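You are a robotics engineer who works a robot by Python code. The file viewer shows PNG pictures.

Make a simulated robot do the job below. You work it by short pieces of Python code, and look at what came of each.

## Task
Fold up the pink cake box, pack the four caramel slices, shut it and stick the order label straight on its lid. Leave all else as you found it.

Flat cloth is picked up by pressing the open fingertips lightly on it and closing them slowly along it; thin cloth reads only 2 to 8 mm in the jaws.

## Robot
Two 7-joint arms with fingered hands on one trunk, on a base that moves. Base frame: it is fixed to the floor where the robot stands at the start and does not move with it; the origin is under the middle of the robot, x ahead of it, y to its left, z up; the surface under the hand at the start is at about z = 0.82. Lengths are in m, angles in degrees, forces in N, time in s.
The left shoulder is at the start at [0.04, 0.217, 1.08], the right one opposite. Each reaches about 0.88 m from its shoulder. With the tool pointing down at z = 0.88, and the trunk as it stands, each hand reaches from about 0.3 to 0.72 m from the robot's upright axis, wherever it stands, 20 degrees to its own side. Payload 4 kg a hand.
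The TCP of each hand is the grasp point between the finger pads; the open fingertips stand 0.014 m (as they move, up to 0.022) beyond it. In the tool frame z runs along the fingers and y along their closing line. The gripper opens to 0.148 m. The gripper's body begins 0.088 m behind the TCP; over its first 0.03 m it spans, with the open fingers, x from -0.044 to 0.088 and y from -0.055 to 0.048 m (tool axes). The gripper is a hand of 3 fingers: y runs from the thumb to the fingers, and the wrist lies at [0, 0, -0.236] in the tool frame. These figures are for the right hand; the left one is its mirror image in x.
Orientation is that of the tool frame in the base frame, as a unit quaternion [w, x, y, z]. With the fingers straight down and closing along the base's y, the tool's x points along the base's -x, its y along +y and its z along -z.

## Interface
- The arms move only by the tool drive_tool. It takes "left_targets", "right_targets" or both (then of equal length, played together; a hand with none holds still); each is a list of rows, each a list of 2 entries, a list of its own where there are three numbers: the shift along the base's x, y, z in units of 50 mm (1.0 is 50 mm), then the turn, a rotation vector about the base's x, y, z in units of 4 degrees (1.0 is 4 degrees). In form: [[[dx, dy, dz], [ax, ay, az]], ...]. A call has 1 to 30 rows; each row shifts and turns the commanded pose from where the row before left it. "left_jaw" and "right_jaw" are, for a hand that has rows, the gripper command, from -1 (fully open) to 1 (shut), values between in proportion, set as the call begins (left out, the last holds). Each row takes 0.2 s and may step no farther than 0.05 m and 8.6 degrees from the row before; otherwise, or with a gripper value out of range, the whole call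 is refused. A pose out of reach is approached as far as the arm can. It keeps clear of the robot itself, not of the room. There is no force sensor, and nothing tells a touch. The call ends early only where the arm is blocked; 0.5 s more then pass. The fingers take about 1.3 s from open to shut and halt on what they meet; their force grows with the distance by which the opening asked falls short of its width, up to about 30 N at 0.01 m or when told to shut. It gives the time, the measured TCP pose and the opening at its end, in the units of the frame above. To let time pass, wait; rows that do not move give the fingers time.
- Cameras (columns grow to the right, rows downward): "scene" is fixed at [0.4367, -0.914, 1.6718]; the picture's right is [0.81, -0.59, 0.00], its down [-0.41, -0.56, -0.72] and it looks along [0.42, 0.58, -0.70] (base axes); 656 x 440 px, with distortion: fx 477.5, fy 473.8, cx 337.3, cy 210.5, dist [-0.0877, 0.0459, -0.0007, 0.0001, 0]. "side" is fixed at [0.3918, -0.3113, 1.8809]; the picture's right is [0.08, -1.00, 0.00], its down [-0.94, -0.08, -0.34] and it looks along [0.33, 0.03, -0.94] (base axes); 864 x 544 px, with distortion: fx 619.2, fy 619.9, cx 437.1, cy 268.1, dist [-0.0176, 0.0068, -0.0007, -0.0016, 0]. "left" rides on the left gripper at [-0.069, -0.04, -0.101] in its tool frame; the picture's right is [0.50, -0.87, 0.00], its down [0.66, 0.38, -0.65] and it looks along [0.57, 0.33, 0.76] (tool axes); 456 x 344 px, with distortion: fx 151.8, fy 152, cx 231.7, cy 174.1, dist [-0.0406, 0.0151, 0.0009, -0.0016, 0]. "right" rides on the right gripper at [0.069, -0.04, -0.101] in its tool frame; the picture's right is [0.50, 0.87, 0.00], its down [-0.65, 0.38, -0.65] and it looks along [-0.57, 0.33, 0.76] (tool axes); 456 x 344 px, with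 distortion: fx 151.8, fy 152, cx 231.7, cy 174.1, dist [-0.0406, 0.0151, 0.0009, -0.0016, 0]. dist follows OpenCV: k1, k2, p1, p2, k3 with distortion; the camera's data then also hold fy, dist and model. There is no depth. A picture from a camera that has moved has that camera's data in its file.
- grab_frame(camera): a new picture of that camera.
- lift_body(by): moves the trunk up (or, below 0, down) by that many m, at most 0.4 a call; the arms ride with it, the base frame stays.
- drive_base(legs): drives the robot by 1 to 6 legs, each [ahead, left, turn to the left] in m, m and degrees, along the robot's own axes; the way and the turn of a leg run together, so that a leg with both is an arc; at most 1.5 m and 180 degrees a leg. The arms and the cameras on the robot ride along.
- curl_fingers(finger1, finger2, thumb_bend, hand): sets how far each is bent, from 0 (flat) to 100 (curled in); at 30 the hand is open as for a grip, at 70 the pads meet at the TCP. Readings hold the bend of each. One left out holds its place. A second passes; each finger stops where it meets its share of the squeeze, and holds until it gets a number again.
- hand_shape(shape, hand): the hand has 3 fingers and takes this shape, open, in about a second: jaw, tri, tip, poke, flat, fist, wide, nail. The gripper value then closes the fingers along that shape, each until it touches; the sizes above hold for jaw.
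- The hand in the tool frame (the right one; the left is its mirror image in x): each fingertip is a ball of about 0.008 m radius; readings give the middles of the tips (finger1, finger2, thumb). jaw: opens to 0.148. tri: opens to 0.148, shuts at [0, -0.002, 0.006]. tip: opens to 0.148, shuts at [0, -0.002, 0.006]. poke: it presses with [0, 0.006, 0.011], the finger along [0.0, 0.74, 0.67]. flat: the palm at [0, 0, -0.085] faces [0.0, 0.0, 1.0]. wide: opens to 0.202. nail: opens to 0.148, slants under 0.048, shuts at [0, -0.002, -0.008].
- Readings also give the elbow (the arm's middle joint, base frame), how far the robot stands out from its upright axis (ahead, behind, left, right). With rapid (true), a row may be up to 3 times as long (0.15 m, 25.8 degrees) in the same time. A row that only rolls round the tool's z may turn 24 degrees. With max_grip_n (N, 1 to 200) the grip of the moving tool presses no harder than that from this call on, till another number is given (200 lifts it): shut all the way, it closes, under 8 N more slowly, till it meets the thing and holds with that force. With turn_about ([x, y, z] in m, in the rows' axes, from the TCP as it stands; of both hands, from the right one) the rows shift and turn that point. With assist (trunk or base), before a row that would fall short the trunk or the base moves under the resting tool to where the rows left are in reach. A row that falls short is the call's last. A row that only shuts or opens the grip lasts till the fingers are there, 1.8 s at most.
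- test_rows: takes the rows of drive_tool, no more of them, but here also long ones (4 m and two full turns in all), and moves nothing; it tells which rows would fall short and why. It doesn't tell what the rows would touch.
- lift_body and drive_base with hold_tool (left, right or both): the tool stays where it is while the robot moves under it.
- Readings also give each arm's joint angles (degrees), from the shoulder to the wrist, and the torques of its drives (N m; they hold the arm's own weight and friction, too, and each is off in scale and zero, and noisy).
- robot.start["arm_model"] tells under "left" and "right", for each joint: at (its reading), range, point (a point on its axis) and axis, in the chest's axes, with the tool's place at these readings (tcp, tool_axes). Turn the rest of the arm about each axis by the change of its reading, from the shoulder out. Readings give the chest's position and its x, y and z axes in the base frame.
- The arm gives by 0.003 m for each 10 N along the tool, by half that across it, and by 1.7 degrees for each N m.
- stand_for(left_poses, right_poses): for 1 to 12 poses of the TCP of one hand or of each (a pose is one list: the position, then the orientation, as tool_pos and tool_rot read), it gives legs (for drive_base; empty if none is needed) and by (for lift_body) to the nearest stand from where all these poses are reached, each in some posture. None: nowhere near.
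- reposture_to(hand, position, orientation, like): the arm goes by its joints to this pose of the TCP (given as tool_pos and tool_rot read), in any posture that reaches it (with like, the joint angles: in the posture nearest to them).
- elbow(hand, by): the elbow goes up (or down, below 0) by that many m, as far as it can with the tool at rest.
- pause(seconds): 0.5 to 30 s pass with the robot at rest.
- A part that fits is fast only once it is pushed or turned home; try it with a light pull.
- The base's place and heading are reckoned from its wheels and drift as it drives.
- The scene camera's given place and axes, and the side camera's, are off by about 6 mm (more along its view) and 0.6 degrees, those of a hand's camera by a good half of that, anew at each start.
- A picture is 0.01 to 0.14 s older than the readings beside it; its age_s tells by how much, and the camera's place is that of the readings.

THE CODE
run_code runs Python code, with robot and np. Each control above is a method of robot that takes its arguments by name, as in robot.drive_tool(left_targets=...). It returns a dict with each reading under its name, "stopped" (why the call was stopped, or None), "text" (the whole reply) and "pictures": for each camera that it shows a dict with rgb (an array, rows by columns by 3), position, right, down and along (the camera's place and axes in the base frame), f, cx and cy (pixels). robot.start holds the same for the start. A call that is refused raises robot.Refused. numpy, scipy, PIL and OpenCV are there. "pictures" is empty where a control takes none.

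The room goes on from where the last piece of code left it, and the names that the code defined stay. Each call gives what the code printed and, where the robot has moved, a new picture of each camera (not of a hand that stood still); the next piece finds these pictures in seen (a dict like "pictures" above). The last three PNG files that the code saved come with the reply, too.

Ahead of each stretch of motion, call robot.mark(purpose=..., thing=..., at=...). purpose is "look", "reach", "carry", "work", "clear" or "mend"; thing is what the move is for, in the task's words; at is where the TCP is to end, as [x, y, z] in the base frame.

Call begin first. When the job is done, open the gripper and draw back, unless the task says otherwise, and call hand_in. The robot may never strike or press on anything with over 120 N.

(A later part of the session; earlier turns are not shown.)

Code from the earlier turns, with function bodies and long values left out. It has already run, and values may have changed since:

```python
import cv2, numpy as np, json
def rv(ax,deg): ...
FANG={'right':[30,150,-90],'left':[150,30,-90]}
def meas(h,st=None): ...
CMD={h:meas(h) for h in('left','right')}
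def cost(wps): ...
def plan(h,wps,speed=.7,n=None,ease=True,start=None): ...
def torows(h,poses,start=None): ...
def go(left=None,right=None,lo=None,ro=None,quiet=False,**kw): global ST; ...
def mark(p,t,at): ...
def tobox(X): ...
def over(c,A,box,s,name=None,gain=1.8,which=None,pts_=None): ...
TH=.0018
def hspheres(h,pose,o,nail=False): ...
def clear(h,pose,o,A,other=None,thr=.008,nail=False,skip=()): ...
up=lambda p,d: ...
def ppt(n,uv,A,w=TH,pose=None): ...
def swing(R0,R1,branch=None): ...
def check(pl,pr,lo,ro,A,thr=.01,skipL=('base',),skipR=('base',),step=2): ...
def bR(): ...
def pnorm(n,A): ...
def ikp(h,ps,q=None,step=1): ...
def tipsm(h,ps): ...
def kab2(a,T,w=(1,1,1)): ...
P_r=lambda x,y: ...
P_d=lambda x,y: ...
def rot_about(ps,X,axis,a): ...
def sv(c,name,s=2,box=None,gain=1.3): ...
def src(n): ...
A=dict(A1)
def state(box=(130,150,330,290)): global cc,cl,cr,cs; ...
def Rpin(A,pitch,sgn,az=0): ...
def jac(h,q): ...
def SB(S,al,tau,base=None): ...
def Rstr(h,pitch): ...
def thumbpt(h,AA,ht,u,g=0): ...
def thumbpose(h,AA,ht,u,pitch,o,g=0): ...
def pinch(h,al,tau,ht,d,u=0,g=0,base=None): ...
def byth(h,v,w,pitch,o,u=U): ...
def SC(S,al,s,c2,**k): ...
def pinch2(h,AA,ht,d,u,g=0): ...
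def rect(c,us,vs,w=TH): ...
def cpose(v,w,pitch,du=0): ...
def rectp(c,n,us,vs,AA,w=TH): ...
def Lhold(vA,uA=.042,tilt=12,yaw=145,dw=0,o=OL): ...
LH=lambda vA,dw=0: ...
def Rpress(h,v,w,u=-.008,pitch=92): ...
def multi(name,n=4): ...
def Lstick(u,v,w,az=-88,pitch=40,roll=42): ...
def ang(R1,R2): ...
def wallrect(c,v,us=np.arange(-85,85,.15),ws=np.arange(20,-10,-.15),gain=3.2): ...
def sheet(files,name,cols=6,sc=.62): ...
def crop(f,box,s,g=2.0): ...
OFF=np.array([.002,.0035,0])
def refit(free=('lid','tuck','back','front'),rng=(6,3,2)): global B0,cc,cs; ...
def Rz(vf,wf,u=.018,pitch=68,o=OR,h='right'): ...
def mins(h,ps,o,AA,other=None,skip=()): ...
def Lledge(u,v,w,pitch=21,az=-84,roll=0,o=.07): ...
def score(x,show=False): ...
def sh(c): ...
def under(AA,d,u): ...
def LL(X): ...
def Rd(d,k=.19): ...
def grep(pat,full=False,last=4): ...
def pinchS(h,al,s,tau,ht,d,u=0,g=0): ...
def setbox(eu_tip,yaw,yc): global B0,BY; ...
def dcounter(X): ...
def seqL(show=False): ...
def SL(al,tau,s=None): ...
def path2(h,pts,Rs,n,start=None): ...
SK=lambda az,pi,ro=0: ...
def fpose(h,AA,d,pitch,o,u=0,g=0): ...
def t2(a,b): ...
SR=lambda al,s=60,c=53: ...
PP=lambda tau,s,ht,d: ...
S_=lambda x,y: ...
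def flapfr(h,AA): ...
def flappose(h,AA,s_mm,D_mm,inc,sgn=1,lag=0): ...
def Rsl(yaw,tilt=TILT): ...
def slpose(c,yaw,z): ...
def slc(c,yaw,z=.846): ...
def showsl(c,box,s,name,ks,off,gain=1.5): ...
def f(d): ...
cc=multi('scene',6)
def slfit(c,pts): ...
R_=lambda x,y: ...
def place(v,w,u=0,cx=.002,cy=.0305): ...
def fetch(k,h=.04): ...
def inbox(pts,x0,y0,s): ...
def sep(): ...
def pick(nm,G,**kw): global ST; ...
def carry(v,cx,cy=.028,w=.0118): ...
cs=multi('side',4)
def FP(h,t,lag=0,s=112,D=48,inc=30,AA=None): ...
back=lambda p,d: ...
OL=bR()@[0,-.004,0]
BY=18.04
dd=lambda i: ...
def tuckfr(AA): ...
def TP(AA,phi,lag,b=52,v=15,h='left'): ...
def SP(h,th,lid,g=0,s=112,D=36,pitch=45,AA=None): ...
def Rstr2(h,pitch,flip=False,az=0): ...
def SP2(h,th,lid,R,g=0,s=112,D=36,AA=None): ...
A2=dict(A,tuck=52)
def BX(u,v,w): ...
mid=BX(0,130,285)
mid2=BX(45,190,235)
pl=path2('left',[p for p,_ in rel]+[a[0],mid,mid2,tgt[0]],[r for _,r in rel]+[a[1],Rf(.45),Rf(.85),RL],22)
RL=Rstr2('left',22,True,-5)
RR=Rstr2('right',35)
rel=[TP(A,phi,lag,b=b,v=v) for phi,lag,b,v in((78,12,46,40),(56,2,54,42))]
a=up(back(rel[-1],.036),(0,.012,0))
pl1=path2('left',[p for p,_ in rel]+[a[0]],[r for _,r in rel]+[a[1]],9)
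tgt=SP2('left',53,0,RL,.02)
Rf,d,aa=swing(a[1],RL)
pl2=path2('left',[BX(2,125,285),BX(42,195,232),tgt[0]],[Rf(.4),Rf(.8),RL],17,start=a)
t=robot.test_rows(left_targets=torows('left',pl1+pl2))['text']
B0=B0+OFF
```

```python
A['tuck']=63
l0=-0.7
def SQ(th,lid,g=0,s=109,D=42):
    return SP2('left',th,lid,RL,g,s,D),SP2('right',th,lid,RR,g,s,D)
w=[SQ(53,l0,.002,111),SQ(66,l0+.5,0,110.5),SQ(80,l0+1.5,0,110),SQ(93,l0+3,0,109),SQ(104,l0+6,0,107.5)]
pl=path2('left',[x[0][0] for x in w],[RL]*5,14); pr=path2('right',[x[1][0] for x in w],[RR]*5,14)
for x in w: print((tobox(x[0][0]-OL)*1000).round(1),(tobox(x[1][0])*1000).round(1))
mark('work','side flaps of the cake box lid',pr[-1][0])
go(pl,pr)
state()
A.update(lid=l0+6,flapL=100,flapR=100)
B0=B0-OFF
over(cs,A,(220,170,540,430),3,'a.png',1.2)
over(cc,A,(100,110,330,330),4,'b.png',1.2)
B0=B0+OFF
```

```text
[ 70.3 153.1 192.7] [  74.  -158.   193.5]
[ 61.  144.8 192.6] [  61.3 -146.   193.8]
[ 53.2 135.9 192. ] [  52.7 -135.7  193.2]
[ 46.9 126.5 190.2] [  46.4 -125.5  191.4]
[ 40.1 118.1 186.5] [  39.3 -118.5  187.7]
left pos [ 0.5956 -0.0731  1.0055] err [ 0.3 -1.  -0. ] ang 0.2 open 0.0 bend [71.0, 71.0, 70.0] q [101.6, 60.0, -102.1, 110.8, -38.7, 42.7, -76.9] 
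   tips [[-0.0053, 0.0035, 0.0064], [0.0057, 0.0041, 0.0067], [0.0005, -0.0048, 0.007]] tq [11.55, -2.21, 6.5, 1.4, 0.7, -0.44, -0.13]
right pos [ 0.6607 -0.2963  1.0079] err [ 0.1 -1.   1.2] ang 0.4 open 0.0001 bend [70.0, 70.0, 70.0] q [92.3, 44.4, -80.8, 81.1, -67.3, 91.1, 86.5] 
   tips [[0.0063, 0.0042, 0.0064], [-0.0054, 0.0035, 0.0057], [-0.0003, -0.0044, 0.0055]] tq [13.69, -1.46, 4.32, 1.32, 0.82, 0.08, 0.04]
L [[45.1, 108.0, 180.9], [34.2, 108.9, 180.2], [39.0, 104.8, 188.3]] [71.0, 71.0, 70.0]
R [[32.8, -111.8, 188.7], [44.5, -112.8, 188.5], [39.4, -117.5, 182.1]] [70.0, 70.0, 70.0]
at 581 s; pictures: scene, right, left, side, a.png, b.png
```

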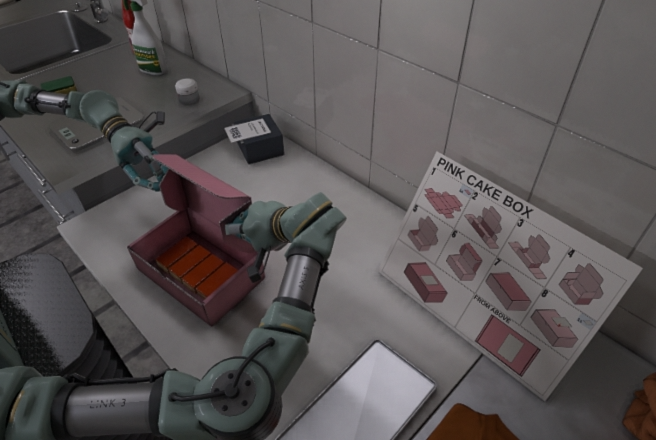

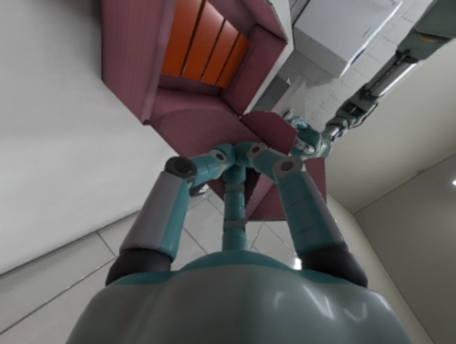

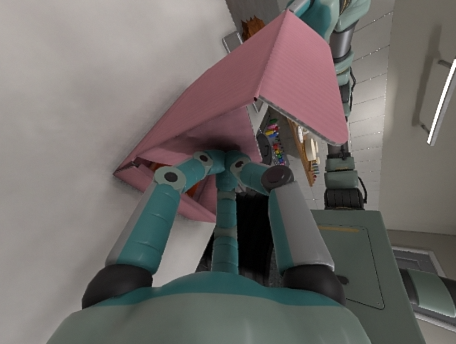

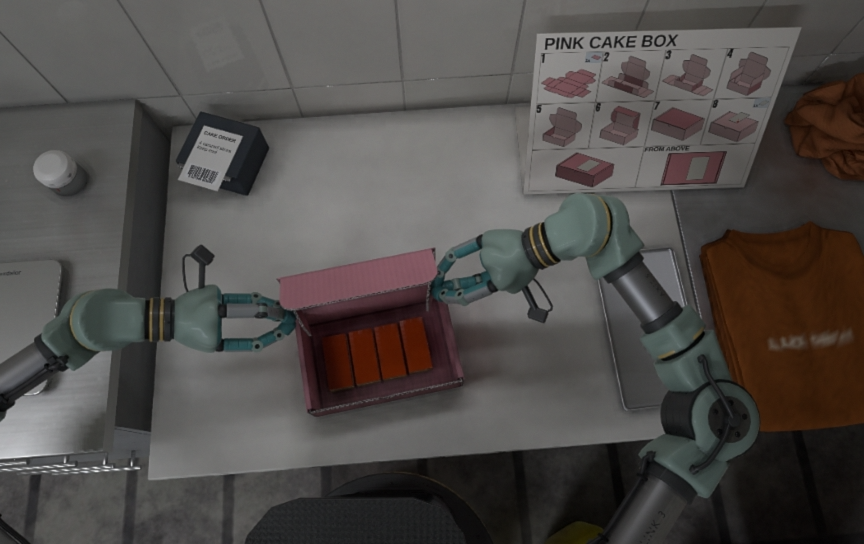

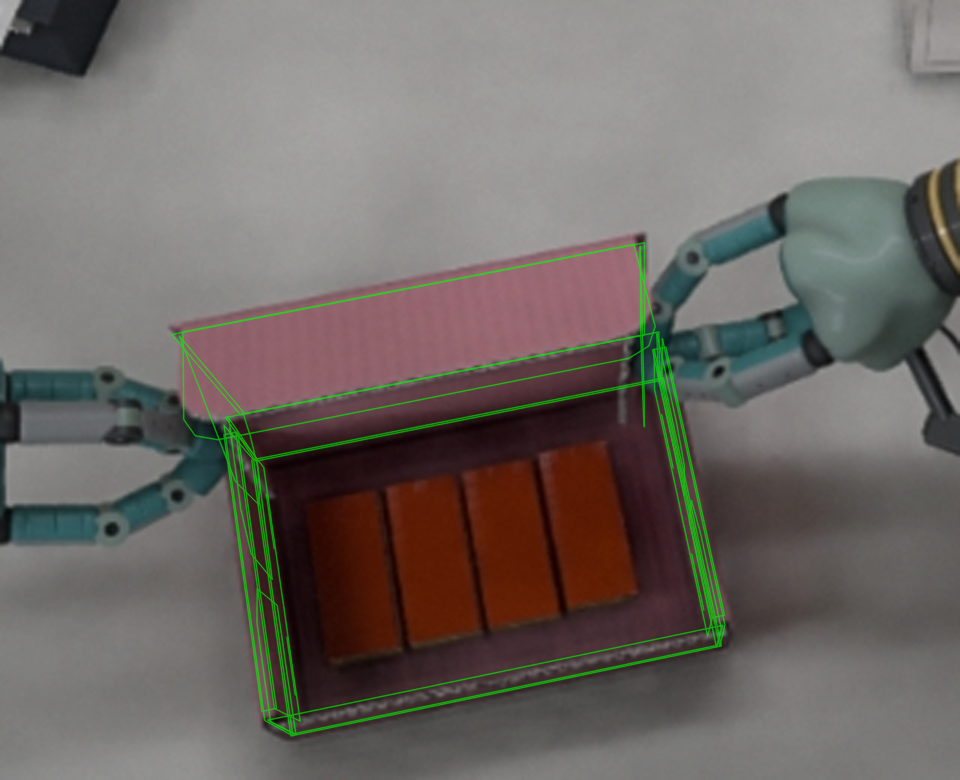

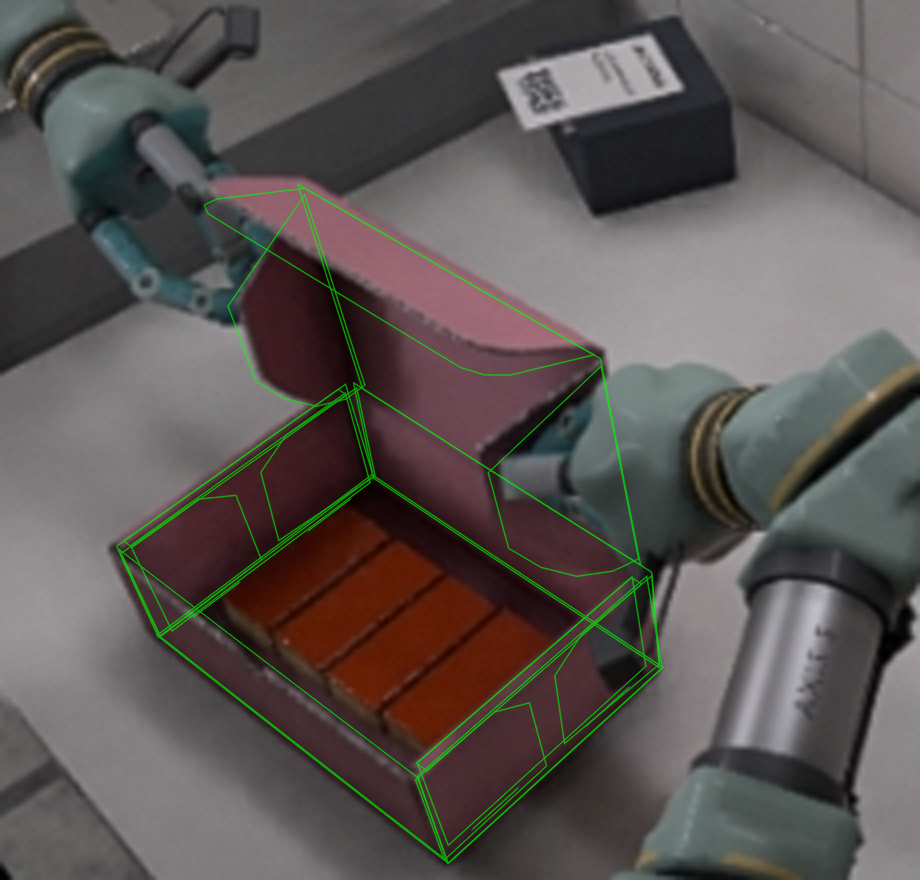

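```python
A['tuck']=55
w=[SQ(103,l,0,s) for l,s in((12,106),(20,104.5),(28,103.5),(36,103))]
pl=path2('left',[x[0][0] for x in w],[RL]*4,10); pr=path2('right',[x[1][0] for x in w],[RR]*4,10)
mark('work','cake box lid',pr[-1][0])
go(pl,pr)
state()
A.update(lid=34,flapL=105,flapR=105)
B0=B0-OFF
over(cs,A,(220,190,540,440),3,'a.png',1.3)
over(cc,A,(100,130,330,340),4,'b.png',1.3)
B0=B0+OFF
```

```text
left pos [ 0.5501 -0.0855  0.9617] err [-0.9 -1.9 -1.5] ang 0.2 open 0.0 bend [71.0, 71.0, 70.0] q [99.8, 63.4, -106.8, 121.1, -38.9, 32.4, -75.6] 
   tips [[-0.0053, 0.0035, 0.0064], [0.0057, 0.0041, 0.0067], [0.0005, -0.0048, 0.007]] tq [10.78, -0.9, 6.27, 1.92, 0.5, -0.47, -0.07]
right pos [ 0.6155 -0.3106  0.9654] err [-1.7 -1.6  1. ] ang 0.4 open 0.0001 bend [70.0, 70.0, 70.0] q [87.2, 51.6, -80.0, 94.4, -66.7, 83.1, 90.9] 
   tips [[0.0063, 0.0042, 0.0064], [-0.0053, 0.0041, 0.0071], [-0.0003, -0.0044, 0.0055]] tq [12.2, 0.27, 4.33, 1.26, 0.59, -0.14, 0.03]
L [[-2.0, 109.0, 137.1], [-13.0, 109.9, 136.4], [-8.2, 105.9, 144.5]] [71.0, 71.0, 70.0]
R [[-14.6, -112.7, 146.2], [-3.0, -112.1, 145.7], [-8.0, -118.3, 139.6]] [70.0, 70.0, 70.0]
at 584 s; pictures: scene, right, left, side, a.png, b.png
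```

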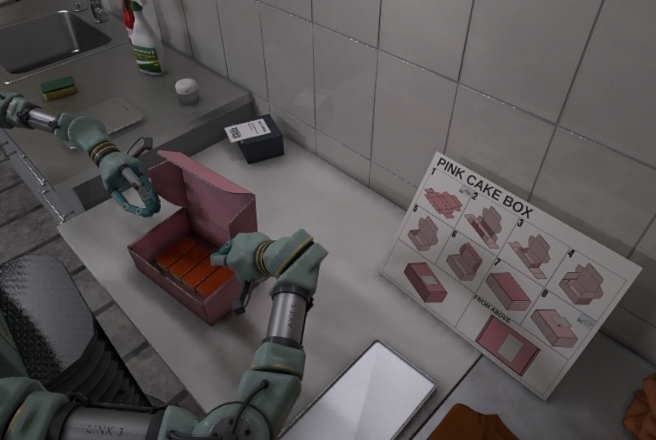

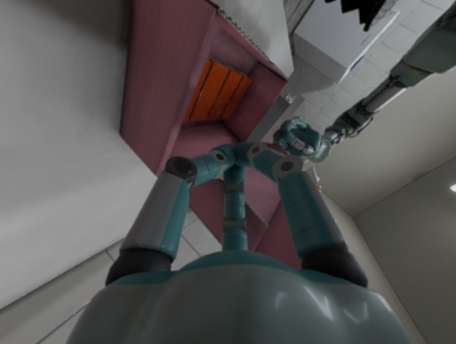

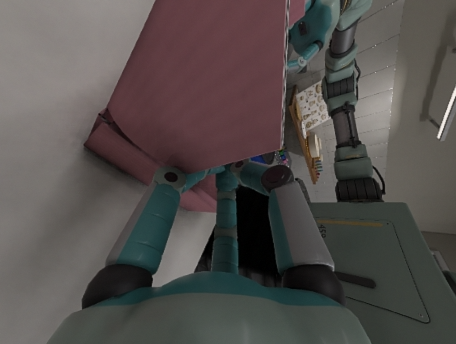

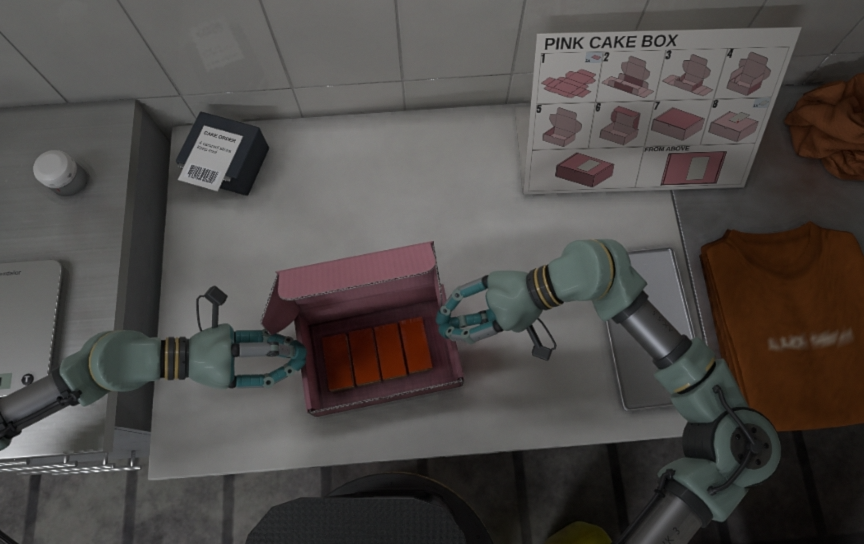

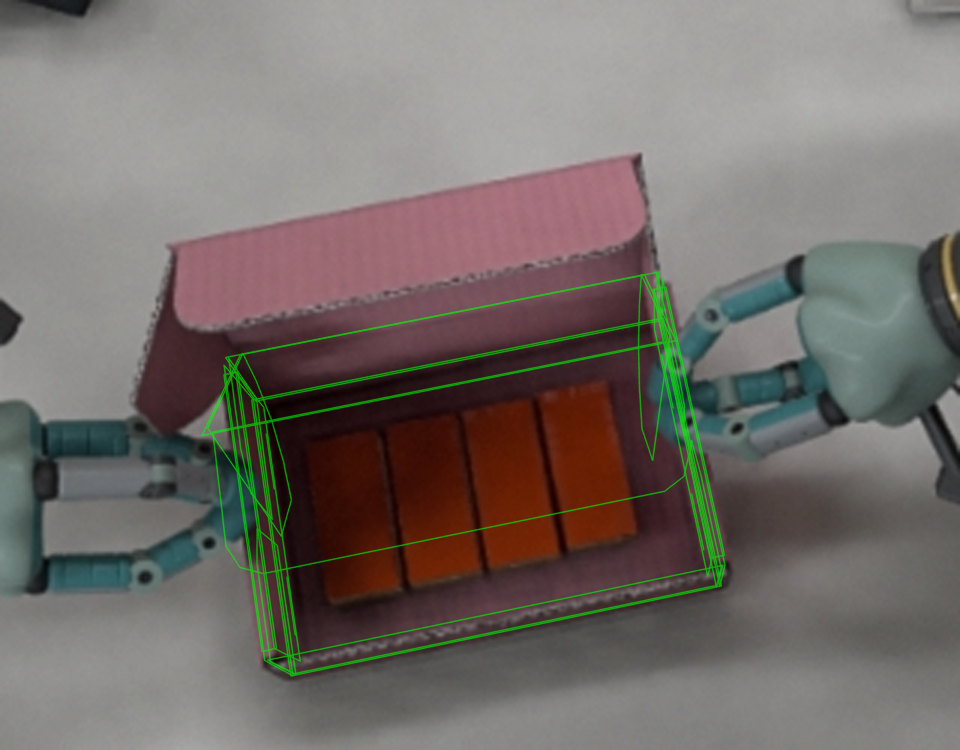

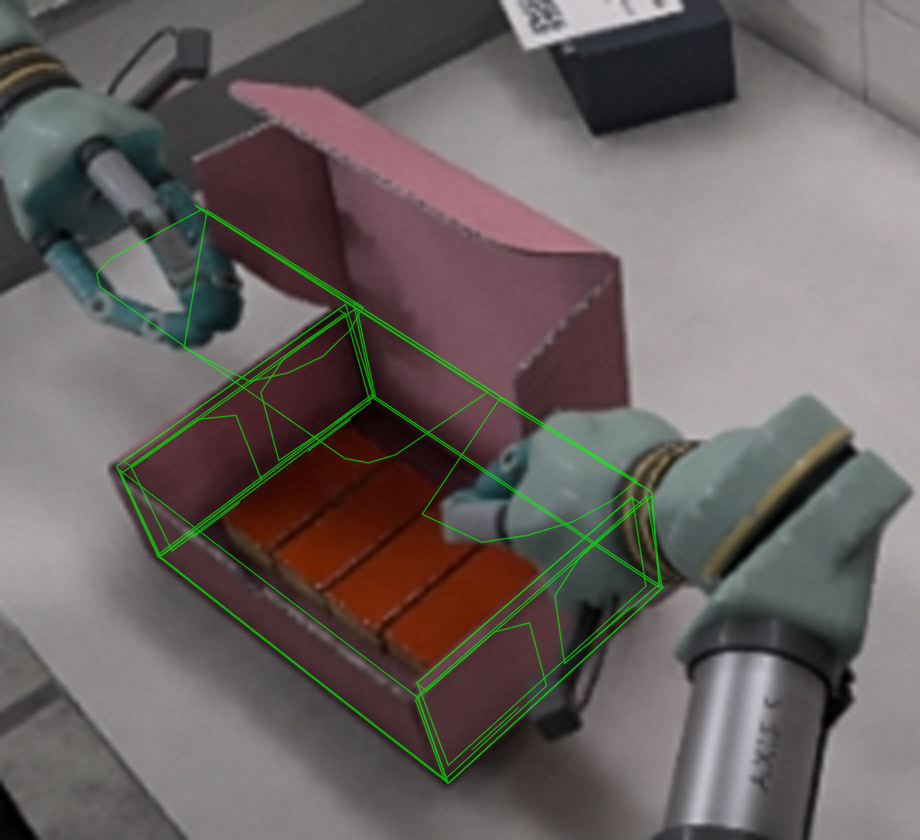

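```python
A.update(lid=-0.5,flapL=63,flapR=78,tuck=56)
refit(free=('lid','flapL','flapR','back'))
print(A,B0,BY)
B0=B0-OFF
over(cs,A,(220,170,540,430),3,'a.png',1.3)
over(cc,A,(100,110,330,330),4,'b.png',1.3)
B0=B0+OFF
print(clear('left',(meas('left')[0]-OL,meas('left')[1]),0,A,None,.015)); print(clear('right',meas('right'),0,A,None,.015))
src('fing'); print(FANG)
```

```text
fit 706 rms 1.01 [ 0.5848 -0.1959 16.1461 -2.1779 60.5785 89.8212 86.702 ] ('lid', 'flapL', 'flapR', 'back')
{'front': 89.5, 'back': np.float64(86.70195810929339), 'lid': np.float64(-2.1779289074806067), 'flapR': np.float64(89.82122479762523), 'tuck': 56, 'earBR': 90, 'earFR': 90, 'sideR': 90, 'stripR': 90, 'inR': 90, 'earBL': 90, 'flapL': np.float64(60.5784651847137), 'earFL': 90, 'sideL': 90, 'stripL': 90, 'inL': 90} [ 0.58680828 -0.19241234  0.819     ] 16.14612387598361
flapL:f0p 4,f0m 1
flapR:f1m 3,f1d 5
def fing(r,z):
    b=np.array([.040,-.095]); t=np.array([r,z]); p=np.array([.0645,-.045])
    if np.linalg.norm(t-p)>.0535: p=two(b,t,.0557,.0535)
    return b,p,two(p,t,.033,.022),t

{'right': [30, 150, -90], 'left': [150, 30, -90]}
at 584 s; pictures: a.png, b.png
```

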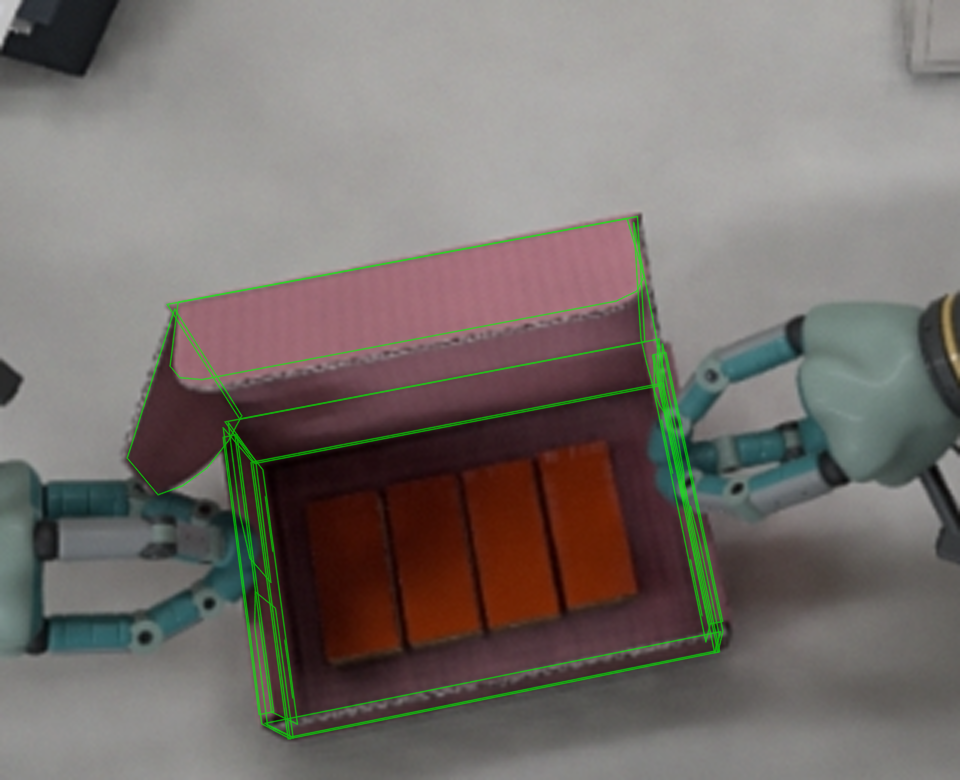

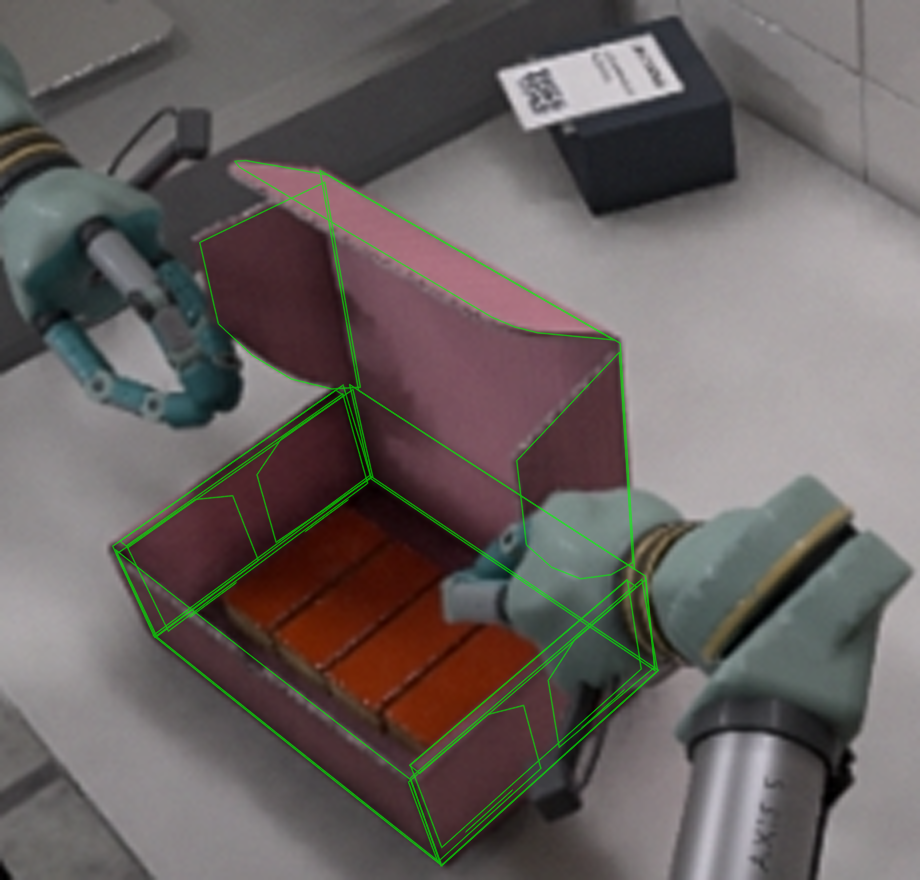

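```python
A['tuck']=58
def lidfr(AA):
    H=ppt('lid',[(157,0)],AA,TH/2); S=(ppt('lid',[(257,0)],AA,TH/2)-H)/.1; return H,S,pnorm('lid',AA)
def tipl(h,o):
    r=.008+o/2; return np.array([[r*np.cos(np.radians(a)),r*np.sin(np.radians(a)),.006] for a in FANG[h]])
def CG(h,lid,vT=114,sT=110,nT=42,al=12,be=13,roll=32,o=.064,AA=None):
    sg=1 if h=='left' else -1; H,S,N=lidfr(dict(AA or A,lid=lid)); V=bR()[:,1]*sg
    z=-V+np.tan(np.radians(al))*N-np.tan(np.radians(be))*S; z/=np.linalg.norm(z)
    y=-N*np.cos(np.radians(roll))+S*np.sin(np.radians(roll)); y-=z*(y@z); y/=np.linalg.norm(y); R=np.c_[np.cross(y,z),y,z]
    T=H+(S*sT+N*nT+V*vT)/1000.
    return (T-R@tipl(h,o)[2]+(OL if h=='left' else 0),R)
def lidtips(h,p,lid,o=.064,AA=None):
    H,S,N=lidfr(dict(AA or A,lid=lid)); X=p[0]-(OL if h=='left' else 0)+tipl(h,o)@p[1].T-H
    return (np.c_[X@S,X@N,X@bR()[:,1]]*1000).round(1)
KL=dict(al=18,be=10); KR=dict(al=10,be=14.5)
print(TH)
for l in(-2,20,40,58,64):
    AA=dict(A,lid=l,flapL=99,flapR=99)
    L=CG('left',l,**KL); Rr=CG('right',l,**KR)
    if l==-2: print(lidtips('left',L,l),lidtips('right',Rr,l))
    print(l,'| L',clear('left',(L[0]-OL,L[1]),.064,AA,None,.012),'\n   | R',clear('right',Rr,.064,AA,None,.012), 'cnt %.3f'%(dcounter(hspheres('left',L,.064)[0])-hspheres('left',L,.064)[1]).min())
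l0=-2
aL=up(back(CMD['left'],.055),(-.004,0,.012)); aR=back(CMD['right'],.068)
pl1=plan('left',[aL],n=4); pr1=plan('right',[aR],n=4)
def appr(h,a,K,n,branch=None):
    v1=CG(h,l0,vT=178,sT=116,nT=46,**K); v2=CG(h,l0,vT=146,sT=116,nT=42,**K)
    Rf,d,aa=swing(a[1],v1[1],branch); print(h,d,aa)
    sg=1 if h=='left' else -1
    m=(a[0]+v1[0])/2+bR()[:,1]*sg*.02
    return path2(h,[m,v1[0],v2[0]],[Rf(.55),Rf(.97),v2[1]],n,start=a)
pl2=appr('left',aL,KL,22); pr2=appr('right',aR,KR,22)
A60=dict(A,flapR=60)
check([(p-OL,R) for p,R in pl2],pr2,.064,.064,A60,thr=.012,step=1)
ql=ikp('left',pl1+pl2+[CG('left',l,**KL) for l in range(0,65,8)]); qr=ikp('right',pr1+pr2+[CG('right',l,**KR) for l in range(0,65,8)])
for i in(3,10,15,20,25,26,28,30,32,34): print(i,ql[i],qr[i])
```

```text
0.0018
[[169.6  12.9  94. ]
 [110.9 -23.8  92.5]
 [110.   42.  114. ]] [[ 168.    10.2  -93.4]
 [ 109.7  -26.2 -102. ]
 [ 110.    42.  -114. ]]
-2 | L lid:f0d 12 | tuck:f0d -2 | flapL:f2d 0 
   | R lid:f0d 9 | tuck:f0d -2 | flapR:f2d 0 cnt 0.118
20 | L lid:f0d 12 | tuck:f0d -2 | flapL:f2d 0 
   | R lid:f0d 9 | tuck:f0d -2 | flapR:f2d 0 cnt 0.139
40 | L lid:f0d 12 | tuck:f0d -2 | flapL:f2d 0 
   | R lid:f0d 9 | tuck:f0d -2 | flapR:f2d 0 cnt 0.137
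58 | L lid:f0d 12 | tuck:f0d -2 | flapL:f2d 0 
   | R lid:f0d 9 | tuck:f0d -2 | flapR:f2d 0 cnt 0.120
64 | L lid:f0d 12 | tuck:f0d -2 | earFL:f2m 10,f2d 8 | sideL:f2m 5,f2d 3 | stripL:f2m 5,f2d 3 | inL:f2d 5 | flapL:f2d 0 
   | R lid:f0d 9 | tuck:f0d -2 | earFR:f2m 8,f2d 7 | sideR:f2m 4,f2d 2 | stripR:f2m 4,f2d 2 | inR:f2m 11,f2d 5 | flapR:f2d 0 cnt 0.112
left 119.31643356373942 19.627221206419815
right 61.05520383171011 23.83110010411187
0 L[  ] R[ flapR:f1d 7 ]
1 L[  ] R[ flapR:f1d 10 ]
20 L[  ] R[ flapR:f2d 9 ]
21 L[ flapL:f2d 0 ] R[ flapR:f2d -0 ]
3 (array([ 104.,   70., -105.,  118.,  -39.,   46.,  -80.]), np.float64(0.0)) (array([ 92.,  53., -81.,  84., -68.,  96.,  81.]), np.float64(0.0))
10 (array([  94.,   69.,  -94.,  108.,  -36.,   59., -127.]), np.float64(0.0)) (array([ 92.,  47., -84.,  69., -65., 108.,  86.]), np.float64(0.0002))
15 (array([  87.,   64.,  -86.,   97.,  -37.,   71., -169.]), np.float64(0.0)) (array([ 93.,  40., -88.,  51., -64., 122.,  91.]), np.float64(0.0))
20 (array([  52.,   38.,  -16.,   86.,  -89.,  110., -170.]), np.float64(0.0649)) (array([ 93.,  25., -98.,  22., -72., 151.,  82.]), np.float64(0.0002))
25 (array([  56.,   33.,  -20.,   80.,  -90.,  108., -170.]), np.float64(0.119)) (array([ 92.,  24., -92.,  30., -63., 136., 101.]), np.float64(0.0002))
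26 (array([  56.,   31.,  -22.,   83.,  -90.,  103., -170.]), np.float64(0.1124)) (array([ 90.,  28., -87.,  44., -56., 119., 114.]), np.float64(0.0))
28 (array([  52.,   35.,  -23.,   97.,  -90.,   95., -170.]), np.float64(0.125)) (array([ 87.,  40., -82.,  68., -52.,  99., 115.]), np.float64(0.0))
30 (array([  49.,   41.,  -25.,  110.,  -90.,   86., -170.]), np.float64(0.1406)) (array([ 83.,  48., -77.,  84., -51.,  85., 110.]), np.float64(0.0))
32 (array([  46.,   48.,  -30.,  121.,  -90.,   72., -170.]), np.float64(0.1587)) (array([ 76.,  55., -73.,  96., -51.,  73., 101.]), np.float64(0.0))
34 (array([  47.,   58.,  -43.,  130.,  -91.,   51., -170.]), np.float64(0.176)) (array([ 68.,  59., -70., 104., -50.,  63.,  87.]), np.float64(0.0))
at 584 s; pictures: none, as the robot has not moved
```

```python
def CG(h,lid,vT=114,sT=110,nT=42,al=12,be=13,roll=32,o=.064,AA=None,fi=2):
    sg=1 if h=='left' else -1; H,S,N=lidfr(dict(AA or A,lid=lid)); V=bR()[:,1]*sg
    z=-V+np.tan(np.radians(al))*N-np.tan(np.radians(be))*S; z/=np.linalg.norm(z)
    y=-N*np.cos(np.radians(roll))+S*np.sin(np.radians(roll)); y-=z*(y@z); y/=np.linalg.norm(y); R=np.c_[np.cross(y,z),y,z]@rv([0,0,1],-90-FANG[h][fi])
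    T=H+(S*sT+N*nT+V*vT)/1000.
    return (T-R@tipl(h,o)[fi]+(OL if h=='left' else 0),R)
KL=dict(al=16,be=12,fi=1); KR=dict(al=2,be=19,fi=2)
for l in(-2,58):
    AA=dict(A,lid=l,flapL=99,flapR=99)
    L=CG('left',l,**KL); Rr=CG('right',l,**KR)
    if l==-2: print(lidtips('left',L,l),lidtips('right',Rr,l))
    print(l,'| L',clear('left',(L[0]-OL,L[1]),.064,AA,None,.012),'\n   | R',clear('right',Rr,.064,AA,None,.012), 'cnt %.3f'%(dcounter(hspheres('left',L,.064)[0])-hspheres('left',L,.064)[1]).min())
def appr(h,a,K,n,branch=None):
    v1=CG(h,l0,vT=172,sT=116,nT=52,**K); v2=CG(h,l0,vT=150,sT=116,nT=43,**K)
    Rf,d,aa=swing(a[1],v1[1],branch); print(h,d,aa)
    sg=1 if h=='left' else -1
    m=(a[0]+v1[0])/2+bR()[:,1]*sg*.012
    return path2(h,[m,v1[0],v2[0]],[Rf(.55),Rf(.93),v2[1]],n,start=a)
pl2=appr('left',aL,KL,13); pr2=appr('right',aR,KR,13)
check([(p-OL,R) for p,R in pl2],pr2,.064,.064,A60,thr=.012,step=1)
ql=ikp('left',pl1+pl2+[CG('left',l,**KL) for l in range(0,65,8)]); qr=ikp('right',pr1+pr2+[CG('right',l,**KR) for l in range(0,65,8)])
for i in(3,8,12,14,16,17,19,21,23,25): print(i,ql[i],qr[i])
print(robot.test_rows(left_targets=torows('left',pl1+pl2+[CG('left',l,**KL) for l in range(0,65,8)]),right_targets=torows('right',pr1+pr2+[CG('right',l,**KR) for l in range(0,65,8)]))['text'])
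```

```text
[[110.1 -24.6  94.9]
 [110.   42.  114. ]
 [168.8  12.1  92.9]] [[ 166.8    8.2  -93.3]
 [ 110.1  -27.2 -111.5]
 [ 110.    42.  -114. ]]
-2 | L lid:f2d 11 | tuck:f2d -2 | flapL:f1d 0 
   | R lid:f0d 7 | tuck:f0d -2 | flapR:f2d 0 cnt 0.126
58 | L lid:f2d 11 | tuck:f2d -2 | flapL:f1d 0 
   | R lid:f0d 7 | tuck:f0d -2 | sideR:f2m 11 | stripR:f2m 11 | flapR:f2d 0 cnt 0.119
left -1.6483824406015646 16.80853623790426
right 63.90569654541303 16.56543311274686
0 L[  ] R[ flapR:f1d 7 ]
1 L[  ] R[ flapR:f1d 11 ]
11 L[ flapL:f1d 9 ] R[  ]
12 L[ flapL:f1d 3 ] R[ flapR:f2d 3 ]
3 (array([ 104.,   70., -105.,  118.,  -39.,   46.,  -80.]), np.float64(0.0)) (array([ 92.,  53., -81.,  84., -68.,  96.,  81.]), np.float64(0.0))
8 (array([  98.,   66., -100.,  103.,  -32.,   62.,  -96.]), np.float64(0.0)) (array([ 92.,  48., -84.,  72., -63., 103.,  96.]), np.float64(0.0002))
12 (array([  96.,   57.,  -98.,   88.,  -29.,   76., -104.]), np.float64(0.0)) (array([ 93.,  40., -87.,  55., -60., 112., 110.]), np.float64(0.0))
14 (array([  95.,   54.,  -98.,   84.,  -29.,   78., -106.]), np.float64(0.0001)) (array([ 93.,  36., -88.,  49., -58., 115., 115.]), np.float64(0.0002))
16 (array([  95.,   52.,  -97.,   83.,  -28.,   77., -106.]), np.float64(0.0001)) (array([ 93.,  34., -88.,  49., -56., 112., 123.]), np.float64(0.0))
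17 (array([  94.,   49.,  -97.,   85.,  -27.,   70., -104.]), np.float64(0.0)) (array([ 91.,  35., -85.,  59., -53., 100., 130.]), np.float64(0.0001))
19 (array([  95.,   55.,  -96.,   99.,  -30.,   57., -107.]), np.float64(0.0)) (array([ 87.,  45., -80.,  79., -51.,  83., 128.]), np.float64(0.0))
21 (array([  96.,   60.,  -96.,  112.,  -36.,   44., -110.]), np.float64(0.0)) (array([ 81.,  53., -76.,  94., -50.,  70., 121.]), np.float64(0.0))
23 (array([  95.,   63.,  -99.,  123.,  -44.,   30., -112.]), np.float64(0.0)) (array([ 73.,  59., -71., 104., -48.,  59., 108.]), np.float64(0.0))
25 (array([  96.,   65., -107.,  132.,  -56.,   15., -112.]), np.float64(0.0002)) (array([ 61.,  63., -66., 110., -45.,  51.,  90.]), np.float64(0.0))
every row is in reach
left fingertips at the last pose, as now bent (base frame): [[0.532, -0.109, 0.954], [0.526, -0.107, 0.945], [0.522, -0.112, 0.954]]
right fingertips at the last pose, as now bent (base frame): [[0.579, -0.304, 0.958], [0.59, -0.303, 0.959], [0.585, -0.305, 0.95]]
at 584 s; pictures: scene, side
```

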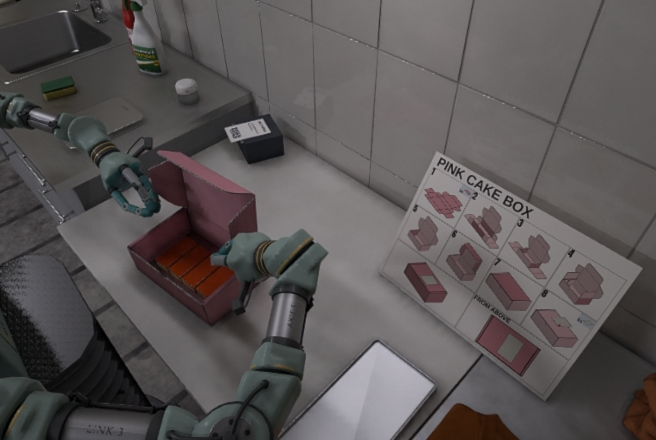

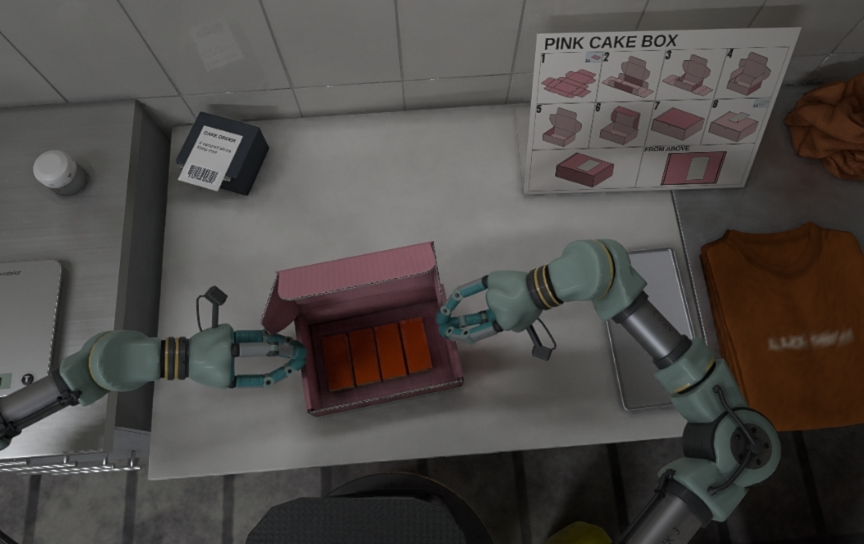

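```python
KR=dict(al=5,be=17.5,fi=2)
pl2=appr('left',aL,KL,13); pr2=appr('right',aR,KR,13)
mark('mend','side flaps of the cake box lid',pr2[-1][0])
if go(pl1,pr1,quiet=True): go(pl2,pr2,lo=.064,ro=.064,max_grip_n=30)
state()
A.update(flapR=60)
refit(free=('lid','flapL','flapR','back'))
print(A,B0,BY)
B0=B0-OFF
over(cs,A,(220,170,540,430),3,'a.png',1.3)
over(cc,A,(100,110,330,330),4,'b.png',1.3)
B0=B0+OFF
```

```text
left -1.6483824406015646 16.80853623790426
right 62.95398540142003 18.9474293361008
left pos [ 0.6317 -0.0349  1.0342] err [-1.2  0.2  0.3] ang 0.5 open 0.0637 bend [53.0, 53.0, 53.0] q [94.6, 53.1, -97.0, 84.8, -28.1, 75.7, -104.8] 
   tips [[-0.0351, 0.02, 0.0065], [0.0332, 0.0204, 0.0058], [-0.0001, -0.0401, 0.0056]] tq [14.85, 0.93, 6.99, 1.4, 1.05, 0.07, -0.06]
right pos [ 0.7121 -0.3097  1.0351] err [-0.7 -1.   1.4] ang 0.3 open 0.0634 bend [53.0, 53.0, 53.0] q [91.8, 33.2, -87.4, 47.2, -56.9, 116.6, 118.7] 
   tips [[0.034, 0.0201, 0.0055], [-0.0341, 0.0206, 0.0063], [0.0006, -0.0397, 0.0058]] tq [15.71, -0.24, 3.61, 1.0, 0.86, 0.26, 0.13]
L [[117.9, 126.8, 191.3], [52.8, 146.8, 197.2], [86.7, 125.5, 253.5]] [53.0, 53.0, 53.0]
R [[90.0, -130.5, 252.1], [120.4, -144.1, 192.7], [51.5, -150.8, 199.2]] [53.0, 53.0, 53.0]
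fit 709 rms 0.84 [ 0.5849 -0.1961 16.3784 -1.8382 60.4306 62.516  86.4081] ('lid', 'flapL', 'flapR', 'back')
{'front': 89.5, 'back': np.float64(86.40813088585496), 'lid': np.float64(-1.8381901436004586), 'flapR': np.float64(62.51602719346731), 'tuck': 58, 'earBR': 90, 'earFR': 90, 'sideR': 90, 'stripR': 90, 'inR': 90, 'earBL': 90, 'flapL': np.float64(60.43064410287545), 'earFL': 90, 'sideL': 90, 'stripL': 90, 'inL': 90} [ 0.58688582 -0.19255431  0.819     ] 16.378359960017598
at 589 s; pictures: scene, right, left, side, a.png, b.png
```

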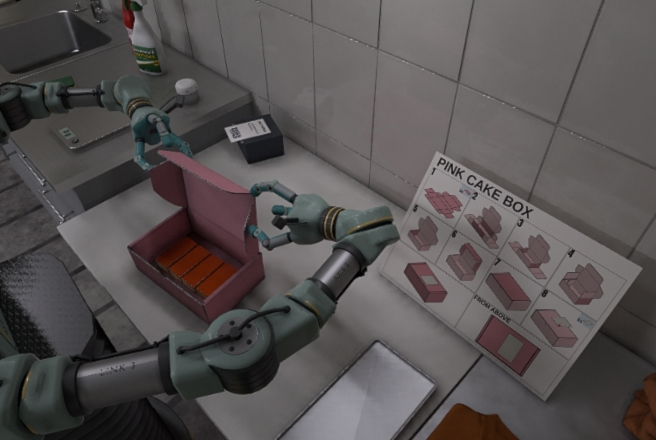

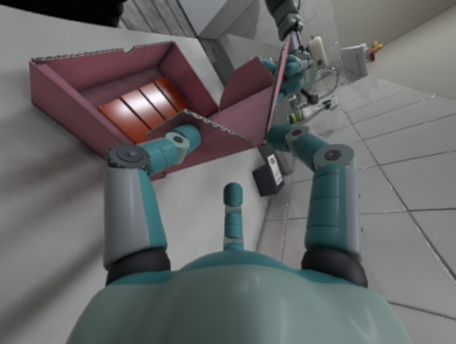

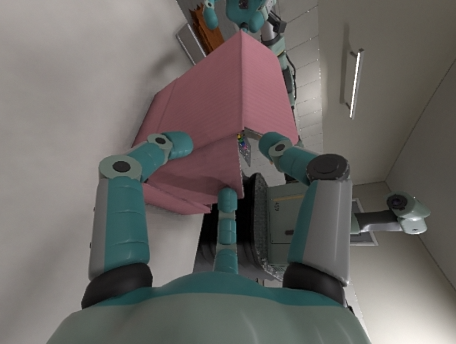

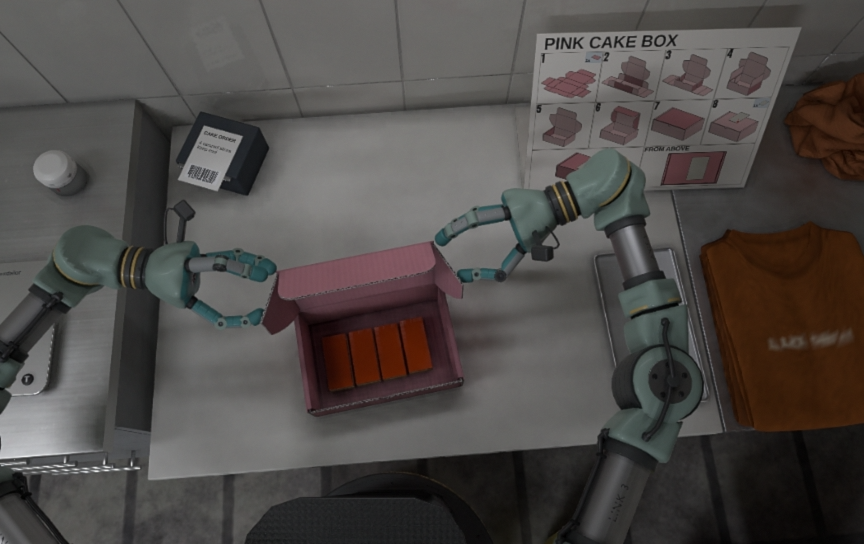

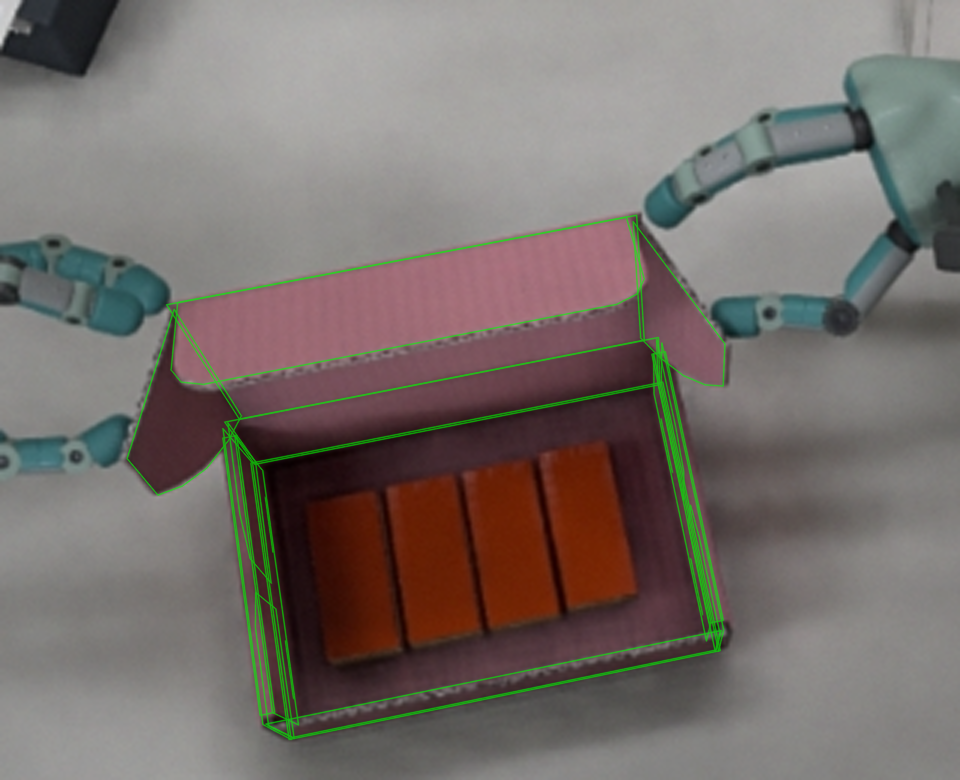

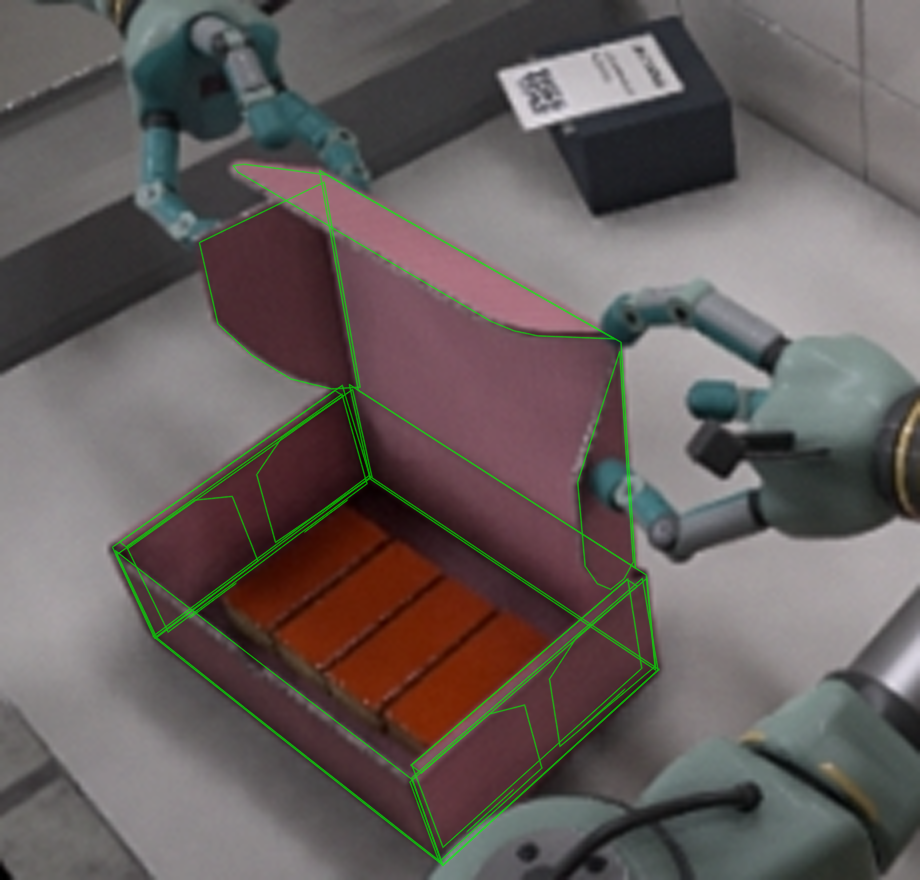

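```python
def CC(l,vT,sT,nT=42): return CG('left',l,vT=vT-.5,sT=sT,nT=nT,**KL),CG('right',l,vT=vT,sT=sT,nT=nT,**KR)
w=[CC(-2,132,116),CC(-1,120,114),CC(4,116,110),CC(12,116,109),CC(20,116,109)]
pl=path2('left',[x[0][0] for x in w],[x[0][1] for x in w],14); pr=path2('right',[x[1][0] for x in w],[x[1][1] for x in w],14)
mark('work','side flaps and lid of the cake box',pr[-1][0])
go(pl,pr)
state()
A.update(lid=18,flapL=100,flapR=100)
B0=B0-OFF
over(cs,A,(220,190,540,440),3,'a.png',1.3)
over(cc,A,(100,130,330,340),4,'b.png',1.3)
B0=B0+OFF
```

```text
left pos [ 0.5942 -0.0822  1.0192] err [-2.2 -0.6  0.2] ang 0.3 open 0.0639 bend [53.0, 53.0, 52.0] q [93.4, 57.1, -94.2, 104.2, -32.7, 52.6, -107.3] 
   tips [[-0.0351, 0.02, 0.0065], [0.0332, 0.0204, 0.0058], [-0.0004, -0.0412, 0.0061]] tq [11.77, -0.03, 5.18, 1.94, 0.12, -0.41, -0.16]
right pos [ 0.6563 -0.2908  1.0207] err [-1.8 -1.6  1.6] ang 0.2 open 0.0639 bend [53.0, 53.0, 53.0] q [85.1, 46.4, -78.4, 80.4, -51.4, 85.0, 122.6] 
   tips [[0.0351, 0.0206, 0.0068], [-0.0341, 0.0206, 0.0063], [0.0006, -0.0397, 0.0058]] tq [13.68, -0.72, 3.82, 1.06, 0.46, -0.08, 0.05]
L [[75.8, 91.7, 189.6], [13.2, 111.5, 170.7], [23.5, 90.1, 236.7]] [53.0, 53.0, 52.0]
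R [[27.2, -95.2, 236.6], [77.9, -110.5, 192.1], [11.4, -117.1, 172.6]] [53.0, 53.0, 53.0]
at 593 s; pictures: scene, right, left, side, a.png, b.png
```

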